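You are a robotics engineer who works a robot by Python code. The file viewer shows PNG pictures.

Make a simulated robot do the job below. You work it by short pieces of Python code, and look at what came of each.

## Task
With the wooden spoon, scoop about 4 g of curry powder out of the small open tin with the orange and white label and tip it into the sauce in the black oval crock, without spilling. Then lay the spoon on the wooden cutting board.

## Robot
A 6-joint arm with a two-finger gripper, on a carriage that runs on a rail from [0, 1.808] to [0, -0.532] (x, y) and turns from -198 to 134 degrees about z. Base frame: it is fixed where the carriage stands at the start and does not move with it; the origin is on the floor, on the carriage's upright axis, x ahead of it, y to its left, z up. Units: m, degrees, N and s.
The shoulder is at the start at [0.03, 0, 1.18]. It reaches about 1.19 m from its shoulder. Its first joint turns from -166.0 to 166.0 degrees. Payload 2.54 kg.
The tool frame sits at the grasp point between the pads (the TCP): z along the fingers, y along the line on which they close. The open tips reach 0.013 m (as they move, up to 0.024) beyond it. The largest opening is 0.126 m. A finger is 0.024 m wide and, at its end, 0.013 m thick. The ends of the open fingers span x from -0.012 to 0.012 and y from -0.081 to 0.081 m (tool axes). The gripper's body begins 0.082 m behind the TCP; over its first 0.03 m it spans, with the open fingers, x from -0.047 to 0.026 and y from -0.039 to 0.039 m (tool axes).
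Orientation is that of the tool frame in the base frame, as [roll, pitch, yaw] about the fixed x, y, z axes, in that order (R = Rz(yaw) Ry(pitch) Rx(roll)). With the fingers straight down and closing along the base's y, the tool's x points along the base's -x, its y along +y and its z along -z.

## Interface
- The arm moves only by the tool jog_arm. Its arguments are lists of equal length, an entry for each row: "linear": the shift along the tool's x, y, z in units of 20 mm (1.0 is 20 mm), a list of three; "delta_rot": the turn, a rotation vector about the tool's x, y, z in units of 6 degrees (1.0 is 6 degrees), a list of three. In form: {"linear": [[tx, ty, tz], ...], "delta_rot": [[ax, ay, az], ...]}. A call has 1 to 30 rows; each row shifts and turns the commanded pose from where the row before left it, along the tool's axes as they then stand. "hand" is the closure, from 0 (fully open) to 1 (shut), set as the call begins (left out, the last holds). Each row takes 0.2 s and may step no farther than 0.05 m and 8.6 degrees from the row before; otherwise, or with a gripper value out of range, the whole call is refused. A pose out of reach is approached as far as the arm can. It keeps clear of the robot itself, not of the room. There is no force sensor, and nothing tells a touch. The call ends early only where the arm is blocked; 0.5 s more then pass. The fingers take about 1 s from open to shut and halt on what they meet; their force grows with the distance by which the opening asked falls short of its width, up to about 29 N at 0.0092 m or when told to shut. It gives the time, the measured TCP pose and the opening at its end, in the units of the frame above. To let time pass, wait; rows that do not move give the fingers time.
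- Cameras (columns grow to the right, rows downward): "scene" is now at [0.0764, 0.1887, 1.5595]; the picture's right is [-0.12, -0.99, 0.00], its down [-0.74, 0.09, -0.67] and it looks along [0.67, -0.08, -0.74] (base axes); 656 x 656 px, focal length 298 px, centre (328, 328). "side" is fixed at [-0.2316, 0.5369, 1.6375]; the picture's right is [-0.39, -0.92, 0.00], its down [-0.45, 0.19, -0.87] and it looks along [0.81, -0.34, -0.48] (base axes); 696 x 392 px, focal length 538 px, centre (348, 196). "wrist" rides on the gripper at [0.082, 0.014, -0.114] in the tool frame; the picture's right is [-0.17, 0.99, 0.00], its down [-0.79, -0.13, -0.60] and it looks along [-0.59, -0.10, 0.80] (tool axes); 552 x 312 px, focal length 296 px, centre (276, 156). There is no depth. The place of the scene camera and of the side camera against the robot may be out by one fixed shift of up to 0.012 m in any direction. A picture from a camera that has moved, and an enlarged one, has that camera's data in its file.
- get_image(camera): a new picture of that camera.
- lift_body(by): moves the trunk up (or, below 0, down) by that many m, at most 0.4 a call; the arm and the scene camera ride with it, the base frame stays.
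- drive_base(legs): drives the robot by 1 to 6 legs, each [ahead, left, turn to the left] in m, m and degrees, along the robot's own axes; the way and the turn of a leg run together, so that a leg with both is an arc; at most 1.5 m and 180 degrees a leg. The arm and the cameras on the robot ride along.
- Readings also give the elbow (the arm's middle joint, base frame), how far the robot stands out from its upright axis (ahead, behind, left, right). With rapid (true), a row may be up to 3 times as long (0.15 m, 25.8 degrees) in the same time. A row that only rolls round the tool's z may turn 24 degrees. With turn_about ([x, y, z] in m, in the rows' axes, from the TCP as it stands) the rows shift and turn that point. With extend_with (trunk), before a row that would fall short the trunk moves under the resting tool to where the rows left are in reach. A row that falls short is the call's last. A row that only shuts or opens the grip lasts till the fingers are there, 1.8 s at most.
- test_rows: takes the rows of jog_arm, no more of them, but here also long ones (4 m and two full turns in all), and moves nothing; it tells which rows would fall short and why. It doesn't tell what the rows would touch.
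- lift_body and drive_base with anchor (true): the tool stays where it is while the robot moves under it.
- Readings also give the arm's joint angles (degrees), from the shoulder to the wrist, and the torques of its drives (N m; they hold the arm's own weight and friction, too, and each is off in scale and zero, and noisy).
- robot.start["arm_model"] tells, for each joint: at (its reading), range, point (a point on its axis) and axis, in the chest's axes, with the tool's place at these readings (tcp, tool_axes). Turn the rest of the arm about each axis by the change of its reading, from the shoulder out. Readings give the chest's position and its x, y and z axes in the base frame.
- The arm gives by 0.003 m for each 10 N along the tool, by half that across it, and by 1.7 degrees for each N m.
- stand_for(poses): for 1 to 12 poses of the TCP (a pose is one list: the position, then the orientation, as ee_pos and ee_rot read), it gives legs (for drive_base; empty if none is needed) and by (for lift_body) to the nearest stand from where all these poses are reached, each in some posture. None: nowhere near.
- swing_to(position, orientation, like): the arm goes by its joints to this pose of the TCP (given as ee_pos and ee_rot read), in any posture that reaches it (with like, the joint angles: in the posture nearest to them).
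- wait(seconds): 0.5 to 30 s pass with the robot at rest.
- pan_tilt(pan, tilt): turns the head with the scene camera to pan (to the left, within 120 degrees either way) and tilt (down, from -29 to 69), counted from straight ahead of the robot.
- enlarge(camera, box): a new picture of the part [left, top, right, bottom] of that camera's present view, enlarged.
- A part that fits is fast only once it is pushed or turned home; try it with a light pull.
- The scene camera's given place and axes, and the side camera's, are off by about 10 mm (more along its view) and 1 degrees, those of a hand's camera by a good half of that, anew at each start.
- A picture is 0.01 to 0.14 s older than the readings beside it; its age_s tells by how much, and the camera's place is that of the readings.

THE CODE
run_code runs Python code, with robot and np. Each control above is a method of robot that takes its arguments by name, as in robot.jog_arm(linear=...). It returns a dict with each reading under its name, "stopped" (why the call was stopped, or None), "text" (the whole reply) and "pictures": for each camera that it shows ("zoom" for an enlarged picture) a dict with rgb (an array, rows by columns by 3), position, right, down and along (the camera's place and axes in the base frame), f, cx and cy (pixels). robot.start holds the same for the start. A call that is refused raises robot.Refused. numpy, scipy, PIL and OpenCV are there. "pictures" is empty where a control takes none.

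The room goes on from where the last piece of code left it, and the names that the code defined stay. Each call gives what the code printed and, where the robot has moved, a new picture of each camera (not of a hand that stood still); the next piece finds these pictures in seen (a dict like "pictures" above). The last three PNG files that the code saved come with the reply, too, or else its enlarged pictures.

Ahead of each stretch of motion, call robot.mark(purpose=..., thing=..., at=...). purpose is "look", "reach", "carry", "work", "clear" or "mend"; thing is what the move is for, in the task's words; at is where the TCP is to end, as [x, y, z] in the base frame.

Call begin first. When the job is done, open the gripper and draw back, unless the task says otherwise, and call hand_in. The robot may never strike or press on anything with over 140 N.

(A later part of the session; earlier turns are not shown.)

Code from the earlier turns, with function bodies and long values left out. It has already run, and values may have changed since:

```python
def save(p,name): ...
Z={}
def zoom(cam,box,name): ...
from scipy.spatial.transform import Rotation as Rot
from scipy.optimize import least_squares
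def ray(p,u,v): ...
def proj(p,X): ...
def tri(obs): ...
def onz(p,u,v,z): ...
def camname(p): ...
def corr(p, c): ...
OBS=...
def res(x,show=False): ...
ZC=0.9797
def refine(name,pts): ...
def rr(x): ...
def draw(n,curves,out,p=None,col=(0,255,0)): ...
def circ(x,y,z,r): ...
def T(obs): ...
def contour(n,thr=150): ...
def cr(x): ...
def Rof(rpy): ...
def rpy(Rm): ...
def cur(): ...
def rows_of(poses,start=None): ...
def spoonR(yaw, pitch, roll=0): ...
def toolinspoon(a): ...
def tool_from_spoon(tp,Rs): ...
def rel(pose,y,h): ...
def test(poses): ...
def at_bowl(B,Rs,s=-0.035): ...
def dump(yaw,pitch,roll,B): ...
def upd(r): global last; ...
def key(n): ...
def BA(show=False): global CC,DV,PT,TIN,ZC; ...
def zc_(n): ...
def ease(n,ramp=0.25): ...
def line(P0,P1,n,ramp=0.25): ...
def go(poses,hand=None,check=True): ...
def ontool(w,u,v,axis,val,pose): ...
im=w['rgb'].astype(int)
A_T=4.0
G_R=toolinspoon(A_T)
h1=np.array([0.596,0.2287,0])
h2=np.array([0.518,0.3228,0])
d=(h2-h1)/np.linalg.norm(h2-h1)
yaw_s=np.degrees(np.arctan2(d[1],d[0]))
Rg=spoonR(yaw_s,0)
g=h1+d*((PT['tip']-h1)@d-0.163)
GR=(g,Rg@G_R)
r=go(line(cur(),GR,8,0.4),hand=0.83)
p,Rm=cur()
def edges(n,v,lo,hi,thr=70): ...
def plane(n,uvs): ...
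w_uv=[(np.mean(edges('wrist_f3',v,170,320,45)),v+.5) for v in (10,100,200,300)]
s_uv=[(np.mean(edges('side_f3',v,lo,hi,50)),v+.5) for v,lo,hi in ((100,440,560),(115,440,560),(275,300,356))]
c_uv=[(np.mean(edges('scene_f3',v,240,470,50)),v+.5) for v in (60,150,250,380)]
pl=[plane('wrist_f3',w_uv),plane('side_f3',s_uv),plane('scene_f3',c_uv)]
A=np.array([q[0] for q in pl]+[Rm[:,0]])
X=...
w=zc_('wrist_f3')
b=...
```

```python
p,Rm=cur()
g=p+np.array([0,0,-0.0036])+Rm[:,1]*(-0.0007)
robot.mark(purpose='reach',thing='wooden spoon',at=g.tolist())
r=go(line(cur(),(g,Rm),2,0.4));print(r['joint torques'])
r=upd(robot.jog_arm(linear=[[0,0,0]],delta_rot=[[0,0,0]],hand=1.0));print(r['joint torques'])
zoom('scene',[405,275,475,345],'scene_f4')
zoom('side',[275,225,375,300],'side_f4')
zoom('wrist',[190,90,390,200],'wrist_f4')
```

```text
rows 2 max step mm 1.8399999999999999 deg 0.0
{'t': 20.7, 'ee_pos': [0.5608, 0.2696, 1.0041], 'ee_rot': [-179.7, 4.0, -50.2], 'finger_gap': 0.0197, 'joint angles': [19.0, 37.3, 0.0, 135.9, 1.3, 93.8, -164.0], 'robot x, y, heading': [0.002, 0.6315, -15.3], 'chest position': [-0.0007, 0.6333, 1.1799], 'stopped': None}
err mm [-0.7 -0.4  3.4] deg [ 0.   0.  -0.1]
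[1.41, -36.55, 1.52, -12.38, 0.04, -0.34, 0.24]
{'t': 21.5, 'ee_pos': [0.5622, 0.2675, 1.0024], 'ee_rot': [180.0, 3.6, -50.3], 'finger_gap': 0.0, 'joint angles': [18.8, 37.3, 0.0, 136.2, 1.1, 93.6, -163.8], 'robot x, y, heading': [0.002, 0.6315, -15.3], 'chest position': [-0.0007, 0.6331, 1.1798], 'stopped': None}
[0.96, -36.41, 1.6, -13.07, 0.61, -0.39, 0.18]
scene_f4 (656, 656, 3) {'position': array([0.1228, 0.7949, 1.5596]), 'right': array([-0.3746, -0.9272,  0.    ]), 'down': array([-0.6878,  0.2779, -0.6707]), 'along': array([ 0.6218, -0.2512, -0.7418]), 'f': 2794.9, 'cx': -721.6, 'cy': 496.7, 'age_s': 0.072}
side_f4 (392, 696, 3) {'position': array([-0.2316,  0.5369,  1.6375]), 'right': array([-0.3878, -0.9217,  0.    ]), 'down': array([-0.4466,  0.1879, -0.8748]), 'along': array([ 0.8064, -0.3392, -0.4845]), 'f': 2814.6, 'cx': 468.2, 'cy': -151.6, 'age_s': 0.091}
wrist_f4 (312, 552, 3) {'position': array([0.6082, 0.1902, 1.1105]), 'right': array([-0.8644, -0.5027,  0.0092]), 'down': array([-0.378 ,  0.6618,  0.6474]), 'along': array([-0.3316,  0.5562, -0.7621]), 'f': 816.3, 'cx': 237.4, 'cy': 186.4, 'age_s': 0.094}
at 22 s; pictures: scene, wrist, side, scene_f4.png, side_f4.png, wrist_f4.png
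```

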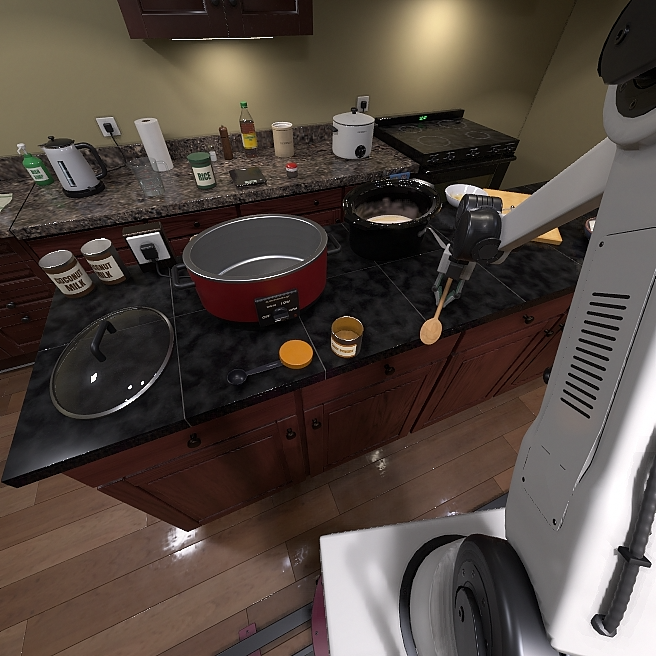

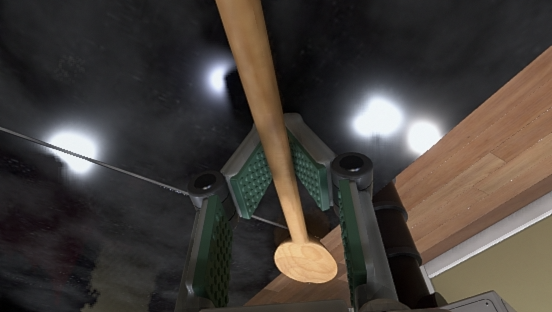

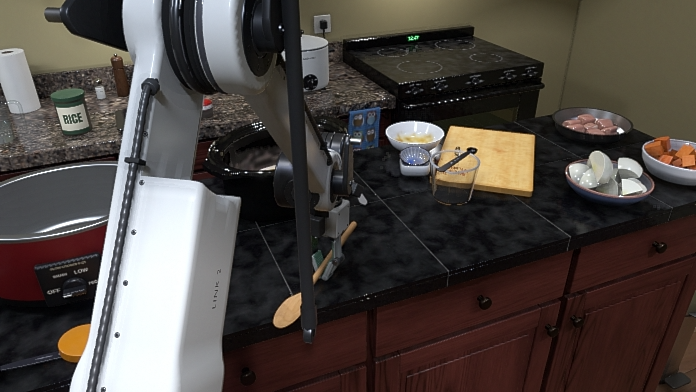

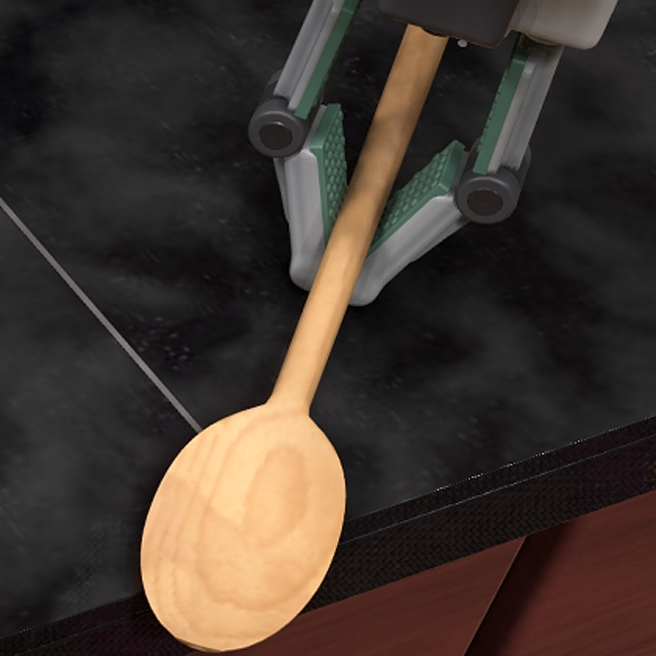

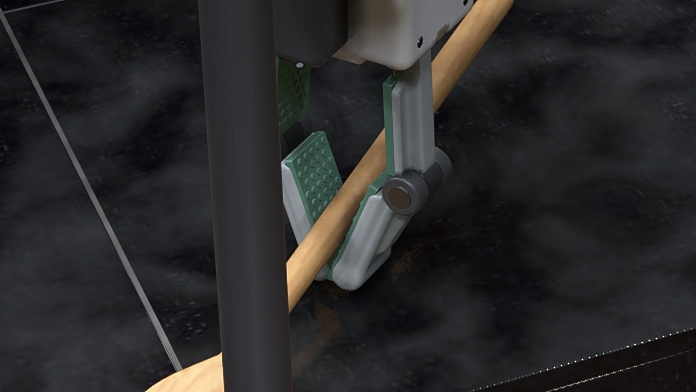

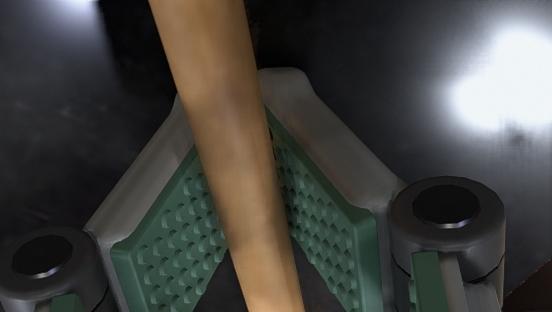

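```python
p,Rm=cur()
w_uv=[(np.mean(edges('wrist_f4',v,130,320,45)),v+.5) for v in (10,60,250,300)]
print([edges('wrist_f4',v,130,320,45) for v in (10,60,250,300)])
s_uv=[(np.mean(edges('side_f4',v,lo,hi,50)),v+.5) for v,lo,hi in ((20,440,560),(50,435,560),(235,290,345),(250,290,345))]
print(s_uv)
c_uv=[(np.mean(edges('scene_f4',v,240,470,50)),v+.5) for v in (60,150,250,380)]
pl=[plane('wrist_f4',w_uv),plane('side_f4',s_uv),plane('scene_f4',c_uv)]
for xo in (-0.06,-0.012,0,0.012,0.06):
    A=np.array([q[0] for q in pl]+[Rm[:,0]]);b=np.array([q[1] for q in pl]+[Rm[:,0]@p+xo])
    X=np.linalg.lstsq(A,b,rcond=None)[0];print('handle axis',X,A@X-b,'tool',Rm.T@(X-p))
w=zc_('wrist_f4')
for uv,x in [((130,252),0.012),((355,222),0.012),((262,103),0.012),((42,256),0.014),((443,205),0.014)]: print(uv,ontool(w,*uv,0,x,(p,Rm)))
c=zc_('scene_f4')
for uv,x in [((324,150),-0.012),((446,180),-0.012),((273,133),-0.014),((485,202),-0.014)]: print(uv,ontool(c,*uv,0,x,(p,Rm)))
zoom('wrist',[235,105,335,205],'wrist_f4b')
zoom('scene',[428,285,462,319],'scene_f4b')
zoom('side',[305,245,355,290],'side_f4b')
```

```text
[(np.int64(151), np.int64(245)), (np.int64(167), np.int64(255)), (np.int64(229), np.int64(292)), (np.int64(244), np.int64(303))]
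[(np.float64(481.5), 20.5), (np.float64(460.0), 50.5), (np.float64(325.0), 235.5), (np.float64(315.0), 250.5)]
handle axis [0.5238 0.3138 1.0016] [ 0.0003  0.0001  0.0002 -0.    ] tool [-0.06   -0.      0.0046]
handle axis [0.5552 0.2768 1.0088] [ 0.0005  0.0002  0.0003 -0.    ] tool [-0.012  -0.0006 -0.0057]
handle axis [0.5631 0.2676 1.0106] [ 0.0005  0.0002  0.0004 -0.    ] tool [-0.     -0.0007 -0.0082]
handle axis [0.571  0.2583 1.0124] [ 0.0005  0.0002  0.0004 -0.    ] tool [ 0.012  -0.0009 -0.0108]
handle axis [0.6024 0.2213 1.0196] [ 0.0007  0.0002  0.0005 -0.    ] tool [ 0.06   -0.0014 -0.021 ]
(130, 252) [ 0.012  -0.0155 -0.0302]
(355, 222) [ 0.012   0.0163 -0.0298]
(262, 103) [0.012  0.004  0.0049]
(42, 256) [ 0.014  -0.0276 -0.031 ]
(443, 205) [ 0.014   0.0281 -0.0309]
(324, 150) [-0.012  -0.0166 -0.0279]
(446, 180) [-0.012   0.0166 -0.0305]
(273, 133) [-0.014  -0.0311 -0.0296]
(485, 202) [-0.014   0.0283 -0.0288]
wrist_f4b (312, 552, 3) {'position': array([0.6082, 0.1902, 1.1105]), 'right': array([-0.8644, -0.5027,  0.0092]), 'down': array([-0.378 ,  0.6618,  0.6474]), 'along': array([-0.3316,  0.5562, -0.7621]), 'f': 922.8, 'cx': 247.9, 'cy': 159.1, 'age_s': 0.094}
scene_f4b (656, 656, 3) {'position': array([0.1228, 0.7949, 1.5596]), 'right': array([-0.3746, -0.9272,  0.    ]), 'down': array([-0.6878,  0.2779, -0.6707]), 'along': array([ 0.6218, -0.2512, -0.7418]), 'f': 4771.8, 'cx': -1544.0, 'cy': 744.0, 'age_s': 0.072}
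side_f4b (392, 696, 3) {'position': array([-0.2316,  0.5369,  1.6375]), 'right': array([-0.3878, -0.9217,  0.    ]), 'down': array([-0.4466,  0.1879, -0.8748]), 'along': array([ 0.8064, -0.3392, -0.4845]), 'f': 4691.0, 'cx': 504.8, 'cy': -426.8, 'age_s': 0.091}
at 22 s; pictures: wrist_f4b.png, scene_f4b.png, side_f4b.png
```

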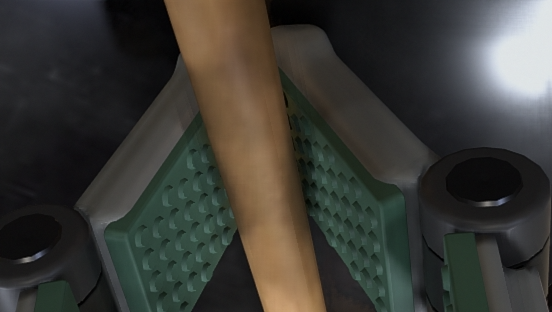

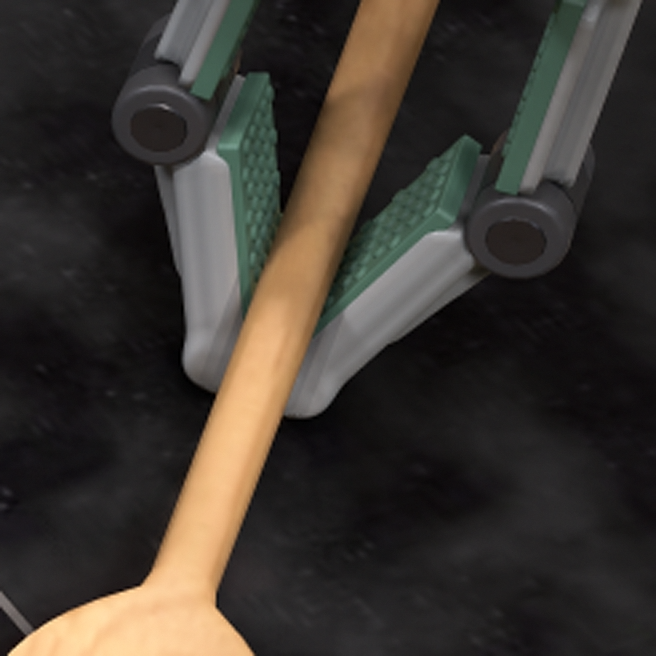

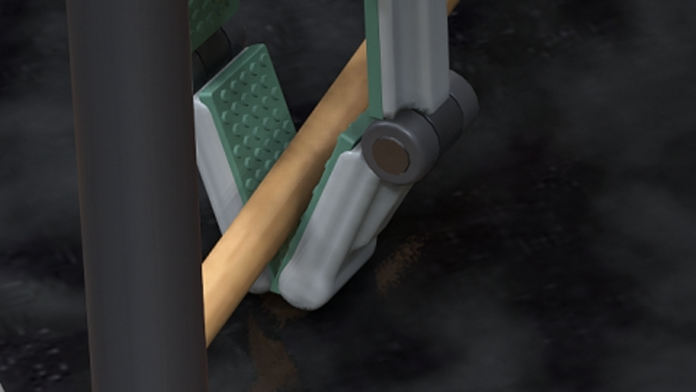

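```python
p,Rm=cur()
A_T=14.0;G_R=toolinspoon(A_T);Rn=Rg@G_R
# lowest point of the fingers in tool axes
low=np.array([0.012,0,0.0211])
z_touch=1.0043+(Rg@toolinspoon(4.0)@low)[2]
grip=h1+d*((PT['tip']-h1)@d-0.158)
g=grip-Rn@np.array([0,0,0.017]);g[2]=z_touch-(Rn@low)[2]+0.0012
print('z_touch',z_touch,g)
pc=np.array([0.5615,0.2695,1.0007])  # commanded pose while pressing
robot.mark(purpose='mend',thing='wooden spoon',at=g.tolist())
up=(pc+[0,0,0.0048],Rm)
poses=[up,up,up]+line(up,(g,Rn),5,0.4)
L,D=rows_of(poses,(pc,Rm))
r=upd(robot.jog_arm(linear=L,delta_rot=D,hand=0.82));print(r['joint torques'])
zoom('scene',[405,275,475,345],'scene_f5')
zoom('side',[275,225,375,300],'side_f5')
zoom('wrist',[190,90,390,200],'wrist_f5')
```

```text
z_touch 0.9824143208545881 [0.5622 0.2694 1.007 ]
{'t': 23.5, 'ee_pos': [0.5634, 0.2681, 1.0067], 'ee_rot': [-179.5, 14.5, -50.2], 'finger_gap': 0.0216, 'joint angles': [19.9, 41.3, 0.0, 132.8, 4.2, 103.7, -164.4], 'robot x, y, heading': [0.002, 0.6315, -15.3], 'chest position': [-0.0004, 0.633, 1.1798], 'stopped': None}
[1.54, -41.73, 1.39, -16.66, 0.26, -0.13, 0.22]
scene_f5 (656, 656, 3) {'position': array([0.1232, 0.7947, 1.5596]), 'right': array([-0.3745, -0.9272, -0.0001]), 'down': array([-0.688 ,  0.2779, -0.6704]), 'along': array([ 0.6216, -0.251 , -0.742 ]), 'f': 2794.9, 'cx': -721.6, 'cy': 496.7, 'age_s': 0.07}
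side_f5 (392, 696, 3) {'position': array([-0.2316,  0.5369,  1.6375]), 'right': array([-0.3878, -0.9217,  0.    ]), 'down': array([-0.4466,  0.1879, -0.8748]), 'along': array([ 0.8064, -0.3392, -0.4845]), 'f': 2814.6, 'cx': 468.2, 'cy': -151.6, 'age_s': 0.089}
wrist_f5 (312, 552, 3) {'position': array([0.6205, 0.1765, 1.096 ]), 'right': array([-0.8625, -0.505 ,  0.0323]), 'down': array([-0.2967,  0.5563,  0.7762]), 'along': array([-0.4099,  0.6599, -0.6297]), 'f': 816.3, 'cx': 237.4, 'cy': 186.4, 'age_s': 0.092}
at 24 s; pictures: scene, wrist, side, scene_f5.png, side_f5.png, wrist_f5.png
```

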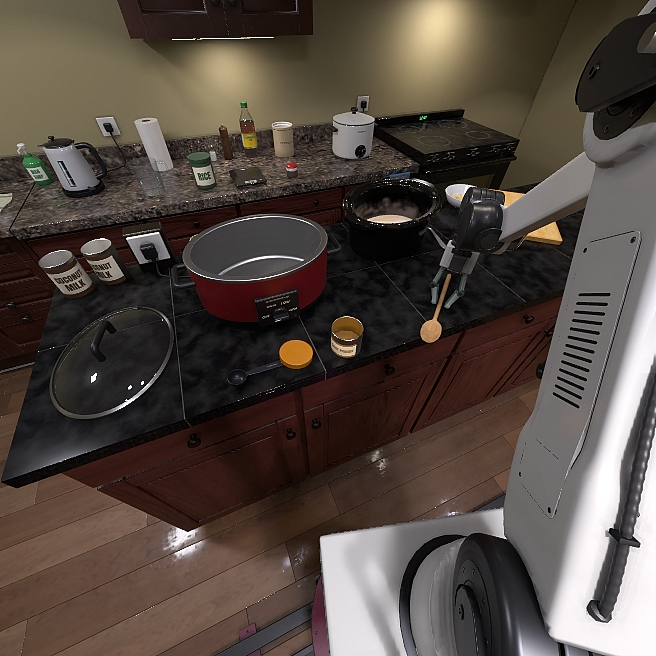

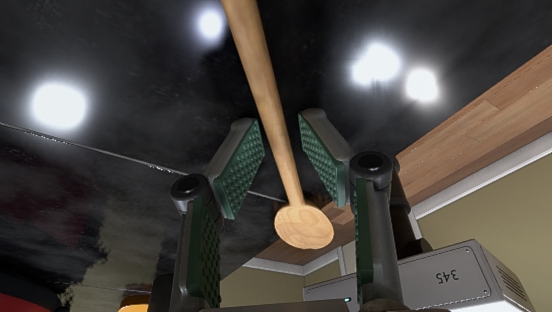

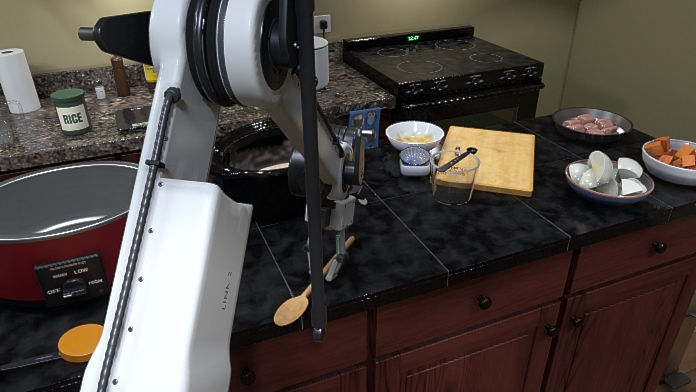

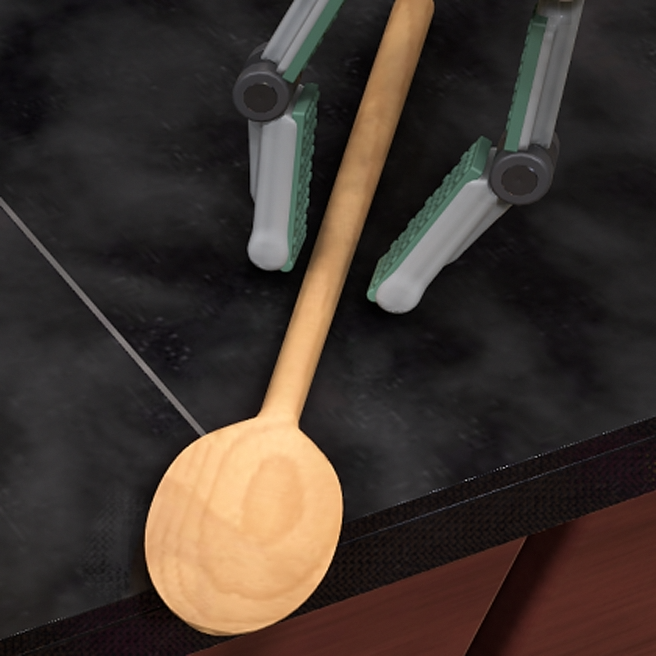

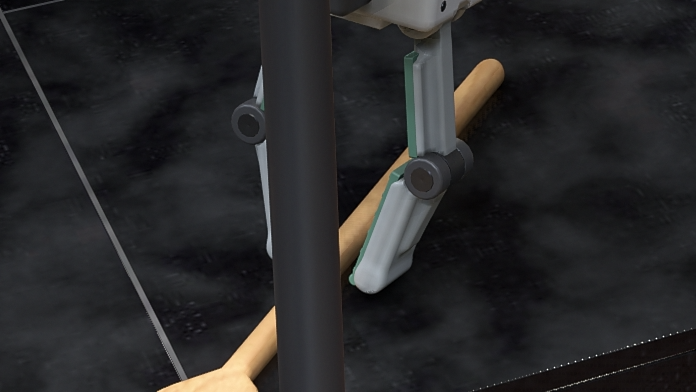

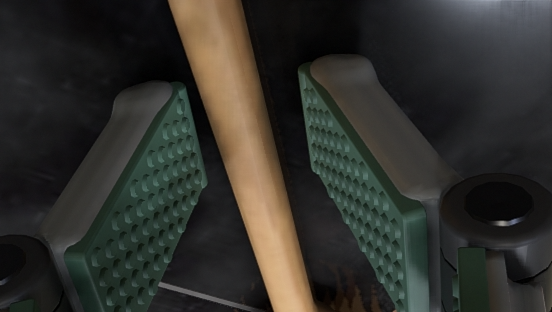

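```python
def handle_line(pl,xs=(-0.06,-0.012,0,0.012,0.06)):
    p,Rm=cur();out=[]
    for xo in xs:
        A=np.array([q[0] for q in pl]+[Rm[:,0]]);b=np.array([q[1] for q in pl]+[Rm[:,0]@p+xo])
        X=np.linalg.lstsq(A,b,rcond=None)[0];print('handle axis',X,A@X-b,'tool',Rm.T@(X-p));out.append(X)
    return np.array(out)
w_uv=[(np.mean(edges('wrist_f5',v,150,335,45)),v+.5) for v in (10,60,150,230)]
s_uv=[(np.mean(edges('side_f5',v,lo,hi,50)),v+.5) for v,lo,hi in ((90,454,560),(95,454,560),(345,220,275),(355,210,275))]
c_uv=[(np.mean(edges('scene_f5',v,240,470,50)),v+.5) for v in (60,150,250,380)]
print(w_uv,s_uv,c_uv)
H=handle_line([plane('wrist_f5',w_uv),plane('side_f5',s_uv),plane('scene_f5',c_uv)])
print(np.degrees(np.arctan2(*(H[0]-H[-1])[1::-1])))
p,Rm=cur()
for o in ([('scene_f5',289,271),('wrist_f5',208,185)],[('scene_f5',367,299),('side_f5',350,281),('wrist_f5',312,170)]):
    X,e=T(o);print(X,np.round(e,4),Rm.T@(X-p))
```

```text
[(np.float64(207.0), 10.5), (np.float64(221.5), 60.5), (np.float64(247.5), 150.5), (np.float64(271.0), 230.5)] [(np.float64(474.5), 90.5), (np.float64(472.0), 95.5), (np.float64(257.5), 345.5), (np.float64(252.5), 355.5)] [(np.float64(396.5), 60.5), (np.float64(367.0), 150.5), (np.float64(334.5), 250.5), (np.float64(291.5), 380.5)]
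handle axis [0.5214 0.3192 0.9906] [-0.0003  0.0001 -0.0002 -0.    ] tool [-0.06   -0.0001  0.0321]
handle axis [0.5543 0.2823 0.99  ] [-0.0004  0.0001 -0.0002 -0.    ] tool [-0.012  -0.0019  0.0204]
handle axis [0.5625 0.273  0.9898] [-0.0004  0.0001 -0.0002 -0.    ] tool [-0.     -0.0023  0.0175]
handle axis [0.5707 0.2638 0.9896] [-0.0004  0.0001 -0.0003 -0.    ] tool [ 0.012  -0.0028  0.0145]
handle axis [0.6037 0.2269 0.989 ] [-0.0005  0.0002 -0.0003 -0.    ] tool [ 0.06   -0.0046  0.0028]
131.75551194943645
[0.5607 0.2899 0.9919] [0.0005 0.0005] [-0.0142 -0.0118  0.0191]
[0.5437 0.2752 0.9915] [0.0006 0.0007 0.0003] [-0.0137  0.0107  0.0191]
at 24 s; pictures: none, as the robot has not moved
```

```python
p,Rm=cur()
Rn=Rot.from_euler('z',2.0,degrees=True).as_matrix()@Rm
g=p+Rm[:,1]*(-0.0020)+[0,0,-0.0007]
robot.mark(purpose='mend',thing='wooden spoon',at=g.tolist())
r=go(line(cur(),(g,Rn),2,0.4));print(r['joint torques'])
r=upd(robot.jog_arm(linear=[[0,0,0]],delta_rot=[[0,0,0]],hand=0.925));print(r['joint torques'])
zoom('scene',[405,275,475,345],'scene_f6')
zoom('side',[275,225,375,300],'side_f6')
zoom('wrist',[190,90,390,200],'wrist_f6')
```

```text
rows 2 max step mm 1.06 deg 1.002
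{'t': 24.3, 'ee_pos': [0.5638, 0.2689, 1.0062], 'ee_rot': [-179.6, 14.4, -48.3], 'finger_gap': 0.0216, 'joint angles': [19.6, 41.6, 0.0, 132.7, 3.8, 103.9, -166.1], 'robot x, y, heading': [0.002, 0.6315, -15.3], 'chest position': [-0.0005, 0.6331, 1.1798], 'stopped': None}
err mm [-1.1 -0.5  0.2] deg [-0.14  0.01 -0.08]
[1.24, -40.79, 1.57, -16.51, 0.2, -0.22, 0.17]
{'t': 25.0, 'ee_pos': [0.5639, 0.2689, 1.0061], 'ee_rot': [-179.6, 14.4, -48.2], 'finger_gap': 0.0106, 'joint angles': [19.6, 41.6, 0.0, 132.7, 3.8, 103.9, -166.1], 'robot x, y, heading': [0.002, 0.6315, -15.3], 'chest position': [-0.0004, 0.6331, 1.1798], 'stopped': None}
[1.53, -41.55, 1.46, -16.28, 0.19, -0.09, 0.27]
scene_f6 (656, 656, 3) {'position': array([0.1233, 0.7948, 1.5595]), 'right': array([-0.3745, -0.9272,  0.    ]), 'down': array([-0.688 ,  0.2779, -0.6704]), 'along': array([ 0.6216, -0.2511, -0.742 ]), 'f': 2794.9, 'cx': -721.6, 'cy': 496.7, 'age_s': 0.069}
side_f6 (392, 696, 3) {'position': array([-0.2316,  0.5369,  1.6375]), 'right': array([-0.3878, -0.9217,  0.    ]), 'down': array([-0.4466,  0.1879, -0.8748]), 'along': array([ 0.8064, -0.3392, -0.4845]), 'f': 2814.6, 'cx': 468.2, 'cy': -151.6, 'age_s': 0.088}
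wrist_f6 (312, 552, 3) {'position': array([0.6249, 0.1786, 1.0967]), 'right': array([-0.8442, -0.535 ,  0.0329]), 'down': array([-0.3151,  0.5448,  0.7772]), 'along': array([-0.4337,  0.6457, -0.6285]), 'f': 816.3, 'cx': 237.4, 'cy': 186.4, 'age_s': 0.091}
at 25 s; pictures: scene, wrist, side, scene_f6.png, side_f6.png, wrist_f6.png
```

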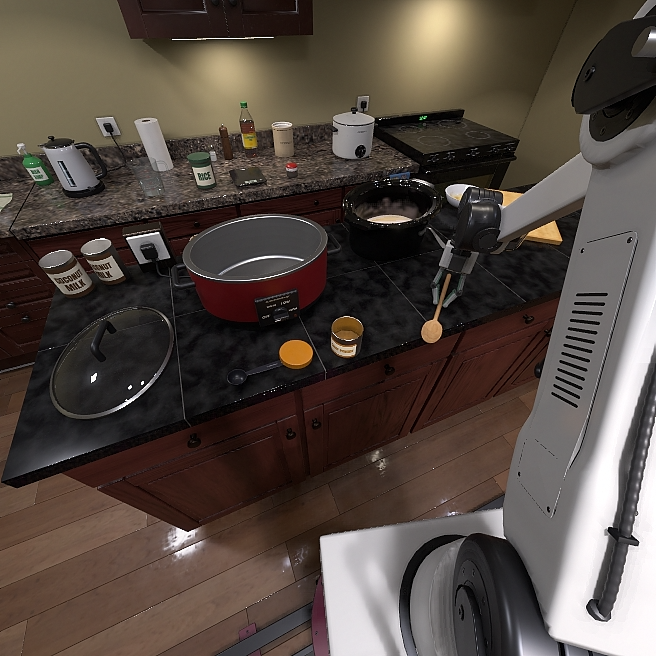

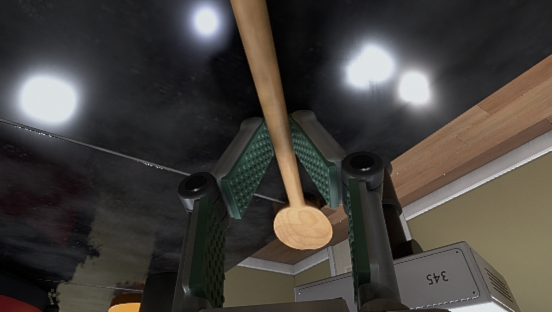

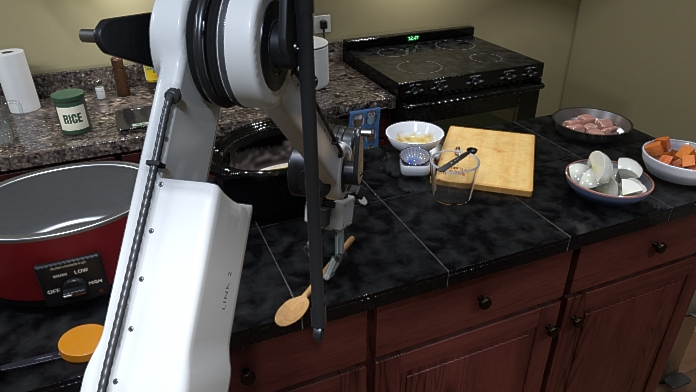

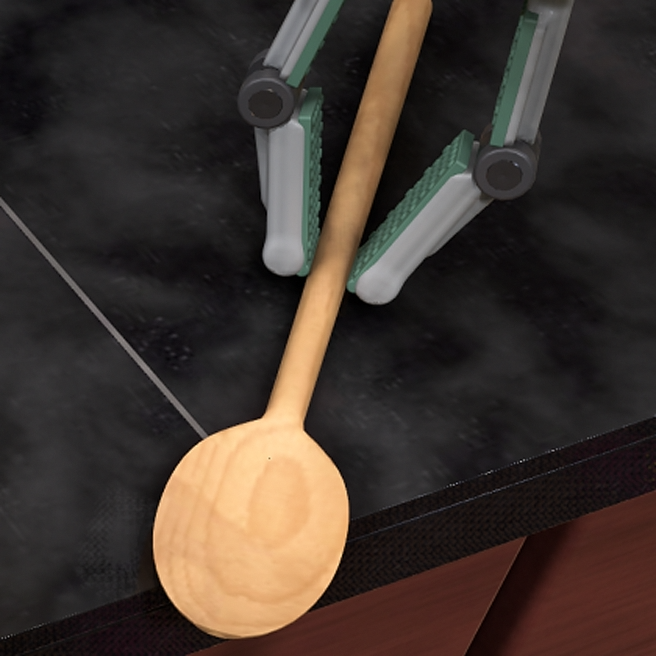

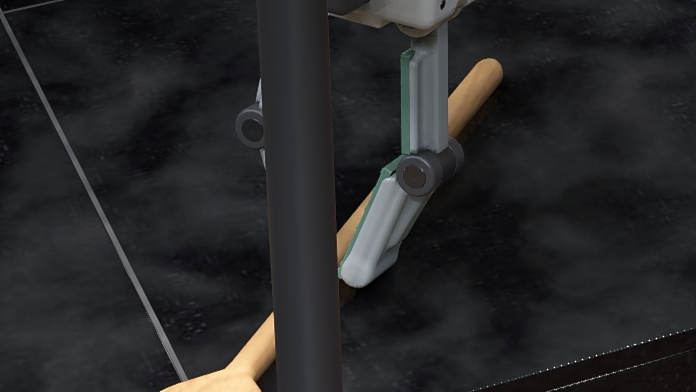

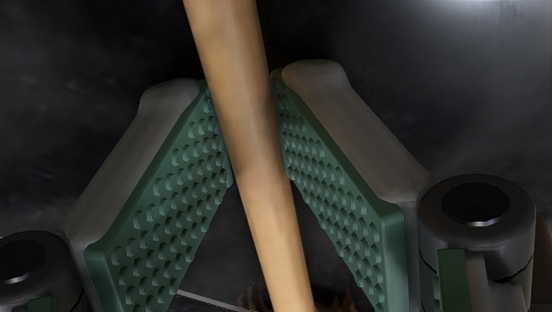

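```python
robot.mark(purpose='reach',thing='wooden spoon',at=cur()[0].tolist())
r=upd(robot.jog_arm(linear=[[0,0,0]],delta_rot=[[0,0,0]],hand=0.96));print(r['joint torques'])
zoom('scene',[405,275,475,345],'scene_f7')
zoom('wrist',[190,90,390,200],'wrist_f7')
zoom('wrist',[255,190,355,260],'wrist_b7')
```

```text
{'t': 25.8, 'ee_pos': [0.5639, 0.2689, 1.0061], 'ee_rot': [-179.6, 14.4, -48.2], 'finger_gap': 0.0104, 'joint angles': [19.6, 41.6, 0.0, 132.7, 3.8, 103.9, -166.1], 'robot x, y, heading': [0.002, 0.6315, -15.3], 'chest position': [-0.0004, 0.6331, 1.1798], 'stopped': None}
[1.48, -42.53, 1.39, -16.29, 0.14, -0.17, 0.24]
scene_f7 (656, 656, 3) {'position': array([0.1232, 0.7948, 1.5595]), 'right': array([-0.3745, -0.9272,  0.    ]), 'down': array([-0.688 ,  0.2779, -0.6704]), 'along': array([ 0.6216, -0.2511, -0.742 ]), 'f': 2794.9, 'cx': -721.6, 'cy': 496.7, 'age_s': 0.068}
wrist_f7 (312, 552, 3) {'position': array([0.6249, 0.1787, 1.0967]), 'right': array([-0.8442, -0.535 ,  0.033 ]), 'down': array([-0.315 ,  0.5449,  0.7771]), 'along': array([-0.4338,  0.6457, -0.6285]), 'f': 816.3, 'cx': 237.4, 'cy': 186.4, 'age_s': 0.09}
wrist_b7 (312, 552, 3) {'position': array([0.6249, 0.1787, 1.0967]), 'right': array([-0.8442, -0.535 ,  0.033 ]), 'down': array([-0.315 ,  0.5449,  0.7771]), 'along': array([-0.4338,  0.6457, -0.6285]), 'f': 1318.3, 'cx': 146.7, 'cy': -151.5, 'age_s': 0.09}
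at 26 s; pictures: scene, wrist, side, scene_f7.png, wrist_f7.png, wrist_b7.png
```

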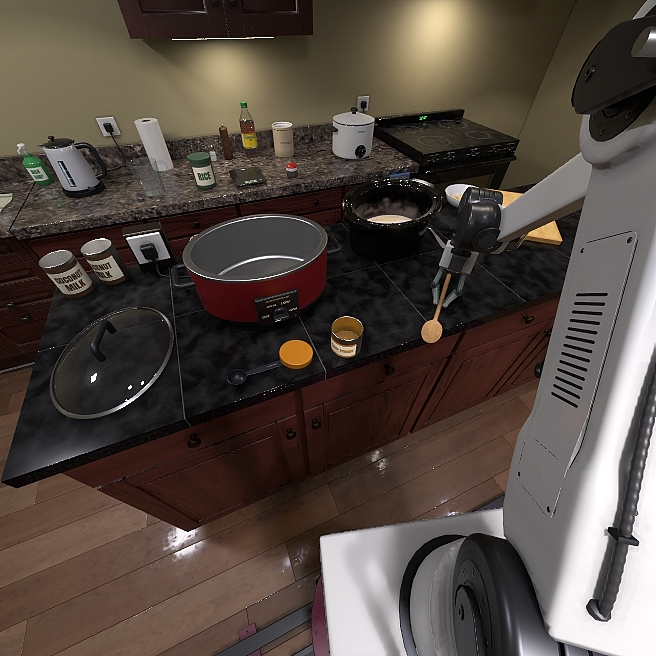

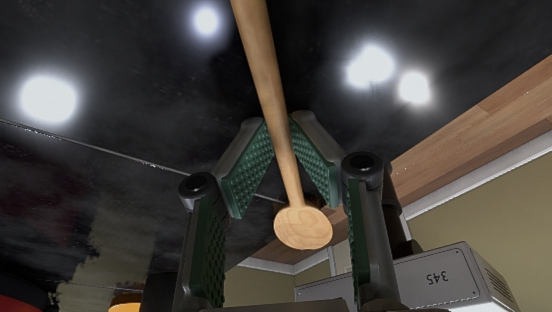

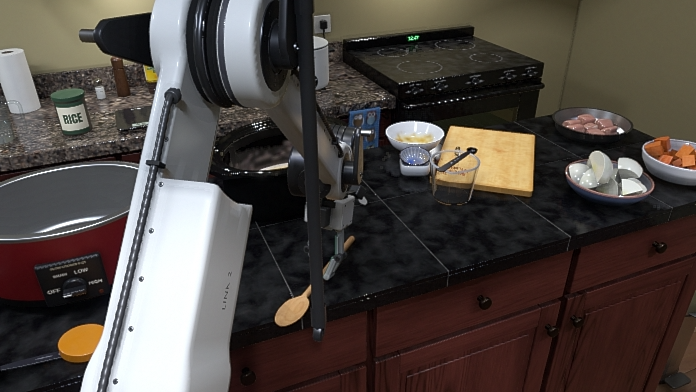

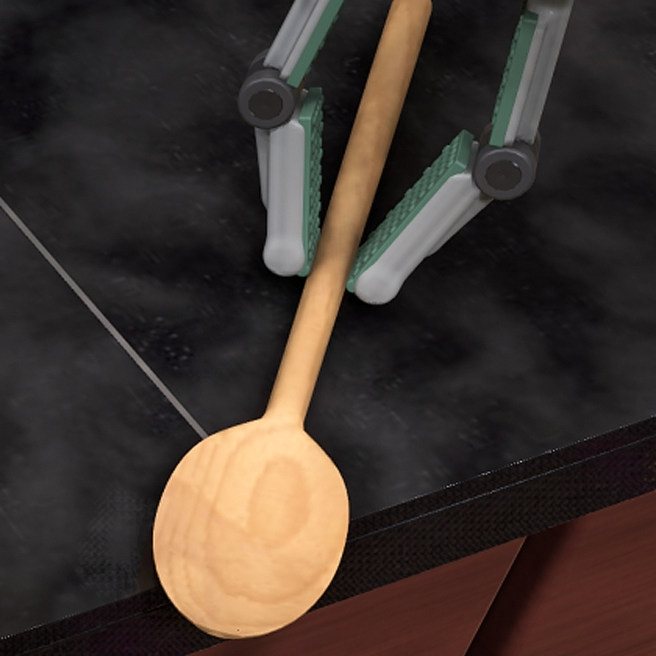

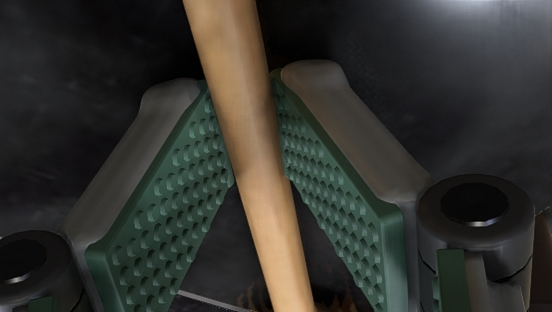

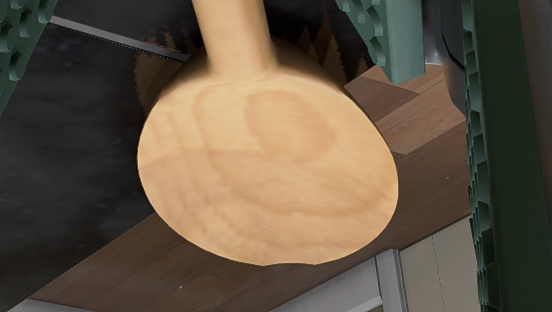

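```python
from scipy.ndimage import map_coordinates,gaussian_filter
SC,SA,SB=-0.0412,0.0433,0.0222
def outline(n=120):
    a=np.linspace(0,2*np.pi,n);s=np.minimum(SC+SA*np.cos(a),0);return np.stack([s,SB*np.sin(a),0*a],1)
def toW(P,pose): return pose[0]+np.asarray(P)@pose[1].T
def onplane(c,uv,pose,h=0):
    uv=np.atleast_2d(uv).astype(float)
    d=np.array(c['along'])+((uv[:,0]-c['cx'])/c['f'])[:,None]*c['right']+((uv[:,1]-c['cy'])/c['f'])[:,None]*c['down']
    o=pose[1].T@(c['position']-pose[0]);d=d@pose[1]
    return o+d*((h-o[2])/d[:,2])[:,None]
def bowl_pts(n,pose,thr=150,tol=0.25,smin=-0.076):
    uv=contour(n,thr);P=onplane(zc_(n),uv,pose)
    rho=np.hypot((P[:,0]-SC)/SA,P[:,1]/SB);m=(abs(rho-1)<tol)&(P[:,0]>smin)&(abs(P[:,1])>0.007)
    uv=uv[m];return uv[::max(1,len(uv)//60)]
def fit_pose(views,pose,extra=None,prior=(0.01,0.1)):
    def mk(x): return pose[0]+x[:3],pose[1]@Rot.from_rotvec(x[3:]).as_matrix()
    def f(x):
        q=mk(x);r=[]
        for n,uv in views.items():
            c=zc_(n);O=proj(c,toW(outline(400),q));dist=np.linalg.norm(c['position']-q[0])
            A=O[:-1];B=O[1:];t=B-A;t/=np.maximum(np.linalg.norm(t,axis=1,keepdims=True),1e-9)
            i=np.linalg.norm(uv[:,None]-(A+B)[None]/2,axis=2).argmin(1);e=uv-A[i]
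            r+=list((t[i,0]*e[:,1]-t[i,1]*e[:,0])*dist/c['f']/0.0005)
        if extra: r+=list(extra(q))
        return np.r_[r,x[:3]/prior[0],x[3:]/prior[1]]
    s=least_squares(f,np.zeros(6),x_scale=[0.001]*3+[0.01]*3,loss='soft_l1');print('rms mm',0.5*np.sqrt(np.mean(s.fun**2)))
    return mk(s.x)
def ypr(Rm): return Rot.from_matrix(Rm).as_euler('ZYX',degrees=True)
P0=(PT['tip'].copy(),Rg)
V0=['scene_bowl','side_bowl','wrist_bowl','scene_f3','wrist_f2']
P0=fit_pose({n:bowl_pts(n,P0) for n in V0},P0);print(P0[0],ypr(P0[1]))
def sample(n,X):
    q=proj(zc_(n),X)-0.5;im=Z[n]['rgb'].astype(float)
    return np.stack([map_coordinates(im[...,k],[q[...,1],q[...,0]],order=1) for k in range(3)],-1)
ss,ll=np.meshgrid(np.arange(-0.088,0.004,0.0004),np.arange(-0.025,0.025,0.0004));rho=np.hypot((ss-SC)/SA,ll/SB)
def feat(n,X):
    v=sample(n,X);g=v[...,2]/(v[...,0]+1);m=(rho<0.85)*1.0
    return (gaussian_filter(g*m,1.5)/(gaussian_filter(m,1.5)+1e-6)-gaussian_filter(g*m,10)/(gaussian_filter(m,10)+1e-6))[rho<0.8]
for shape in ('par','ell'):
  for Dp in np.arange(0,0.0101,0.001):
    hh=-Dp*(np.clip(1-rho**2,0,1) if shape=='par' else np.sqrt(np.clip(1-rho**2,0,1)))
    X=toW(np.stack([ss,ll,hh],-1),P0);F=np.array([feat(n,X) for n in V0]);Cc=np.corrcoef(F)
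    print(shape,round(Dp,4),Cc[np.triu_indices(5,1)].mean().round(3),Cc[np.triu_indices(5,1)].round(2))
```

```text
rms mm 1.0770038730342115
[0.4595 0.3942 0.9936] [129.2797  -1.2742   1.1381]
par 0.0 0.209 [ 0.59  0.49 -0.08  0.06  0.33  0.05  0.06  0.08  0.4   0.11]
par 0.001 0.306 [0.67 0.56 0.01 0.19 0.41 0.15 0.17 0.23 0.5  0.17]
par 0.002 0.425 [0.76 0.62 0.14 0.37 0.51 0.29 0.3  0.4  0.6  0.25]
par 0.003 0.564 [0.85 0.69 0.32 0.58 0.62 0.47 0.48 0.58 0.68 0.37]
par 0.004 0.702 [0.93 0.75 0.54 0.77 0.73 0.65 0.67 0.75 0.72 0.52]
par 0.005 0.796 [0.97 0.8  0.74 0.86 0.79 0.8  0.81 0.84 0.69 0.66]
par 0.006 0.785 [0.95 0.84 0.83 0.79 0.77 0.88 0.74 0.78 0.58 0.68]
par 0.007 0.681 [0.89 0.86 0.76 0.61 0.68 0.86 0.54 0.6  0.45 0.57]
par 0.008 0.538 [0.79 0.86 0.58 0.41 0.54 0.76 0.34 0.37 0.31 0.41]
par 0.009 0.395 [0.67 0.85 0.36 0.23 0.41 0.6  0.21 0.15 0.18 0.28]
par 0.01 0.268 [ 0.55  0.81  0.14  0.09  0.3   0.43  0.11 -0.03  0.07  0.21]
ell 0.0 0.209 [ 0.59  0.49 -0.08  0.06  0.33  0.05  0.06  0.08  0.4   0.11]
ell 0.001 0.333 [0.69 0.57 0.04 0.23 0.43 0.17 0.21 0.26 0.53 0.2 ]
ell 0.002 0.482 [0.8  0.65 0.2  0.46 0.56 0.35 0.4  0.46 0.63 0.3 ]
ell 0.003 0.634 [0.89 0.73 0.42 0.68 0.68 0.56 0.59 0.66 0.69 0.44]
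ell 0.004 0.75 [0.95 0.79 0.66 0.81 0.76 0.75 0.73 0.8  0.67 0.56]
ell 0.005 0.771 [0.94 0.84 0.82 0.78 0.75 0.87 0.71 0.8  0.57 0.64]
ell 0.006 0.66 [0.86 0.86 0.79 0.56 0.64 0.86 0.49 0.6  0.4  0.54]
ell 0.007 0.479 [0.74 0.85 0.57 0.31 0.48 0.73 0.25 0.31 0.23 0.34]
ell 0.008 0.303 [0.6  0.81 0.25 0.1  0.32 0.51 0.11 0.04 0.08 0.2 ]
ell 0.009 0.165 [ 0.47  0.75 -0.03 -0.03  0.2   0.27  0.04 -0.14 -0.03  0.16]
ell 0.01 0.064 [ 0.34  0.66 -0.22 -0.1   0.09  0.06  0.   -0.23 -0.1   0.14]
at 26 s; pictures: none, as the robot has not moved
```

```python
zoom('side',[262,284,322,332],'side_b7')
p,Rm=cur()
P1=(np.array([0.4555,0.3905,0.9936]),spoonR(132.0,-1.3,1))
for it in range(2):
    P1=fit_pose({n:bowl_pts(n,P1,tol=0.3 if it==0 else 0.12) for n in ['scene_f7','wrist_b7','side_b7']},P1);print(P1[0],ypr(P1[1]))
for n in ['scene_f7','wrist_b7','side_b7']: draw(n,[toW(outline(),P1),toW([[0,0,0],[-0.082,0,0]],P1),toW([[-0.082,0,-0.001],[-0.3,0,-0.001]],P1)],'o_'+n+'.png')
SinT=(Rm.T@(P1[0]-p),Rm.T@P1[1]);print(SinT)
```

```text
side_b7 (392, 696, 3) {'position': array([-0.2316,  0.5369,  1.6375]), 'right': array([-0.3878, -0.9217,  0.    ]), 'down': array([-0.4466,  0.1879, -0.8748]), 'along': array([ 0.8064, -0.3392, -0.4845]), 'f': 4397.8, 'cx': 805.3, 'cy': -718.7, 'age_s': 0.087}
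rms mm 1.2648203509501432
[0.4546 0.3905 0.9944] [132.1019  -1.6051   0.3912]
rms mm 1.2296335758757024
[0.4548 0.3905 0.9943] [132.0599  -1.5681   0.2844]
(array([-0.1553,  0.0007,  0.0521]), array([[-0.975 ,  0.0033, -0.2221],
       [ 0.0061,  0.9999, -0.0119],
       [ 0.2221, -0.0129, -0.9749]]))
at 26 s; pictures: o_scene_f7.png, o_wrist_b7.png, o_side_b7.png
```

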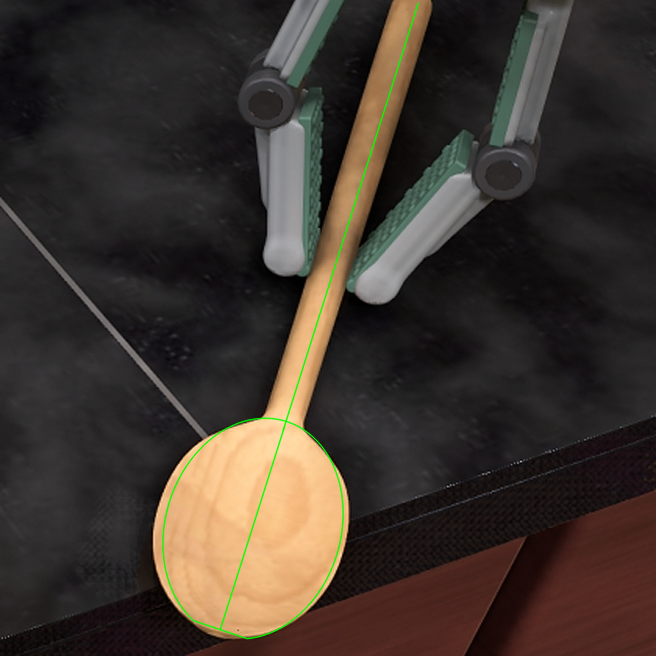

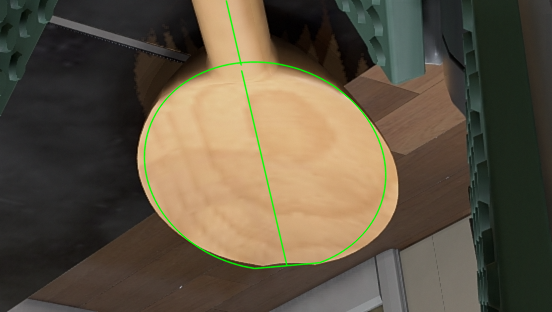

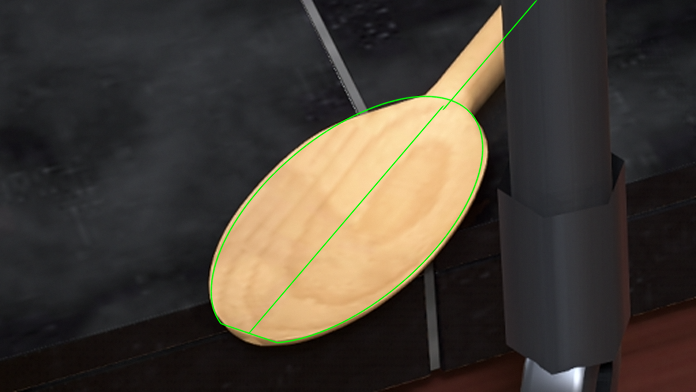

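```python
def cres(views,q):
    r=[]
    for n,uv in views.items():
        c=zc_(n);O=proj(c,toW(outline(400),q));dist=np.linalg.norm(c['position']-q[0])
        A=O[:-1];B=O[1:];t=B-A;t/=np.maximum(np.linalg.norm(t,axis=1,keepdims=True),1e-9)
        i=np.linalg.norm(uv[:,None]-(A+B)[None]/2,axis=2).argmin(1);e=uv-A[i]
        r+=list((t[i,0]*e[:,1]-t[i,1]*e[:,0])*dist/c['f']/0.0005)
    return np.array(r)
V1=['scene_f7','wrist_b7','side_b7']
v0={n:bowl_pts(n,P0,thr=120,tol=0.25,smin=-0.072) for n in V0};v1={n:bowl_pts(n,P1,thr=120,tol=0.25,smin=-0.072) for n in V1}
v1['wrist_b7']=np.array([(138,155),(143,190),(160,217),(190,242),(230,259),(262,265),(318,264),(350,256),(380,233),(395,205),(398,180),(390,150),(370,120),(145,122),(165,97)],float)
def mk(pose,x): return pose[0]+x[:3],pose[1]@Rot.from_rotvec(x[3:]).as_matrix()
def f(x):
    global SA,SB,SC
    SA,SB=x[12:14];SC=-SA+0.0012
    q0,q1=mk(P0,x[:6]),mk(P1,x[6:12])
    he=toW([-0.294,0,-0.0005],q0)-PT['hend']
    return np.r_[cres(v0,q0),cres(v1,q1),he[1]/0.001,he[0]/0.003,(ypr(q0[1])[1]-ypr(q1[1])[1])/0.2,(q0[0][2]-q1[0][2])/0.0005,(ypr(q1[1])[0]-132.0)/0.3]
s=least_squares(f,np.r_[np.zeros(12),0.043,0.023],x_scale=0.001,loss='soft_l1');f(s.x)
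P0,P1=mk(P0,s.x[:6]),mk(P1,s.x[6:12]);print(SA,SB,SC,0.5*np.sqrt(np.mean(s.fun**2)));print(P0[0],ypr(P0[1]),P1[0],ypr(P1[1]))
for n in V1: draw(n,[toW(outline(),P1),toW([[0,0,0],[-0.082,0,0]],P1),toW([[-0.082,0,-0.001],[-0.3,0,-0.001]],P1)],'o_'+n+'.png')
ss,ll=np.meshgrid(np.arange(-0.088,0.004,0.0004),np.arange(-0.026,0.026,0.0004));rho=np.hypot((ss-SC)/SA,ll/SB)
for shape in ('par','ell'):
  for Dp in np.arange(0.003,0.0091,0.001):
    hh=-Dp*(np.clip(1-rho**2,0,1) if shape=='par' else np.sqrt(np.clip(1-rho**2,0,1)))
    X=toW(np.stack([ss,ll,hh],-1),P0);F=np.array([feat(n,X) for n in V0]);Cc=np.corrcoef(F)
    print(shape,round(Dp,4),Cc[np.triu_indices(5,1)].mean().round(3),Cc[np.triu_indices(5,1)].round(2))
```

```text
0.042053222840201576 0.024009382226639828 -0.040853222840201577 0.8202664707473138
[0.4596 0.3944 0.9931] [129.1432  -0.5735   5.4824] [0.4551 0.3906 0.9933] [132.0445  -0.6919   3.1373]
par 0.003 0.542 [0.86 0.66 0.29 0.53 0.59 0.46 0.4  0.64 0.68 0.3 ]
par 0.004 0.723 [0.95 0.73 0.59 0.78 0.71 0.68 0.67 0.86 0.75 0.53]
par 0.005 0.861 [0.99 0.79 0.85 0.94 0.79 0.87 0.92 0.94 0.73 0.79]
par 0.006 0.851 [0.98 0.83 0.95 0.88 0.78 0.96 0.85 0.83 0.62 0.83]
par 0.007 0.718 [0.9  0.86 0.85 0.66 0.68 0.93 0.58 0.6  0.47 0.65]
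par 0.008 0.546 [0.79 0.87 0.62 0.42 0.54 0.8  0.33 0.34 0.31 0.44]
par 0.009 0.385 [0.66 0.85 0.35 0.21 0.4  0.61 0.18 0.12 0.17 0.31]
ell 0.003 0.653 [0.91 0.71 0.46 0.69 0.68 0.59 0.59 0.76 0.7  0.45]
ell 0.004 0.819 [0.98 0.78 0.78 0.89 0.78 0.83 0.84 0.91 0.71 0.7 ]
ell 0.005 0.836 [0.97 0.83 0.94 0.85 0.77 0.95 0.82 0.83 0.6  0.79]
ell 0.006 0.673 [0.88 0.86 0.83 0.59 0.64 0.91 0.48 0.56 0.42 0.58]
ell 0.007 0.458 [0.74 0.86 0.51 0.29 0.46 0.72 0.2  0.24 0.23 0.33]
ell 0.008 0.274 [0.59 0.82 0.17 0.07 0.29 0.46 0.07 0.01 0.07 0.2 ]
ell 0.009 0.136 [ 0.43  0.73 -0.08 -0.06  0.13  0.21  0.04 -0.14 -0.05  0.16]
at 26 s; pictures: o_scene_f7.png, o_wrist_b7.png, o_side_b7.png
```

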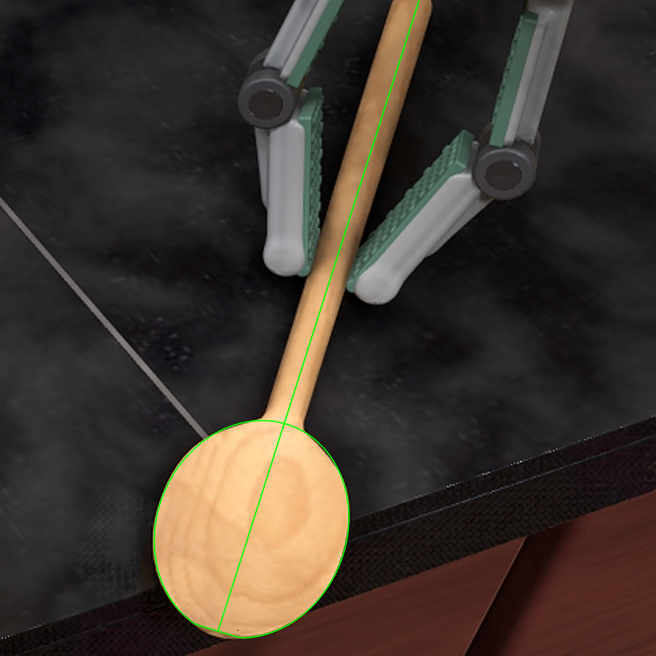

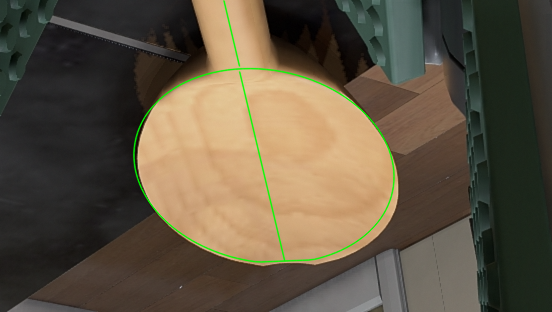

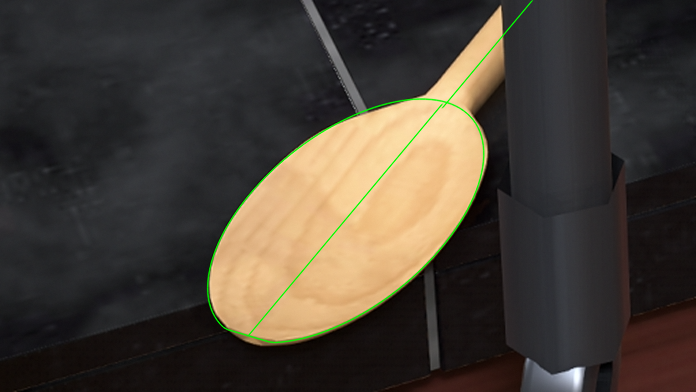

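```python
p,Rm=cur()
SinT=(Rm.T@(P1[0]-p),Rm.T@P1[1]);print(SinT)
def spoon_now(): 
    p,Rm=cur();return p+Rm@SinT[0],Rm@SinT[1]
def tool_for(sp):
    Rt=sp[1]@SinT[1].T;return np.asarray(sp[0])-Rt@SinT[0],Rt
g=p+[0.004,0.004,0.035]
robot.mark(purpose='carry',thing='wooden spoon',at=g.tolist())
r=go(line(cur(),(g,Rm),5,0.4))
zoom('wrist',[255,190,355,260],'wrist_b8')
zoom('wrist',[190,90,390,200],'wrist_f8')
```

```text
(array([-0.1549,  0.0003,  0.053 ]), array([[-0.9715, -0.0088, -0.2368],
       [ 0.0059,  0.9981, -0.0616],
       [ 0.2369, -0.0612, -0.9696]]))
rows 5 max step mm 9.82 deg 0.0
{'t': 27.4, 'ee_pos': [0.5696, 0.2741, 1.0403], 'ee_rot': [-179.6, 14.4, -48.3], 'finger_gap': 0.0113, 'joint angles': [19.1, 38.8, 0.0, 129.0, 3.9, 103.9, -165.6], 'robot x, y, heading': [0.002, 0.6315, -15.3], 'chest position': [-0.0004, 0.6331, 1.1798], 'stopped': None}
err mm [ 1.7  1.2 -0.8] deg [-0.  -0.  -0.1]
wrist_b8 (312, 552, 3) {'position': array([0.6297, 0.1824, 1.1298]), 'right': array([-0.845 , -0.5337,  0.034 ]), 'down': array([-0.3134,  0.5458,  0.7771]), 'along': array([-0.4333,  0.646 , -0.6285]), 'f': 1318.3, 'cx': 146.7, 'cy': -151.5, 'age_s': 0.086}
wrist_f8 (312, 552, 3) {'position': array([0.6296, 0.1823, 1.1298]), 'right': array([-0.845 , -0.5337,  0.034 ]), 'down': array([-0.3134,  0.5457,  0.7771]), 'along': array([-0.4333,  0.6461, -0.6285]), 'f': 816.3, 'cx': 237.4, 'cy': 186.4, 'age_s': 0.085}
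at 28 s; pictures: scene, wrist, side, wrist_b8.png, wrist_f8.png
```

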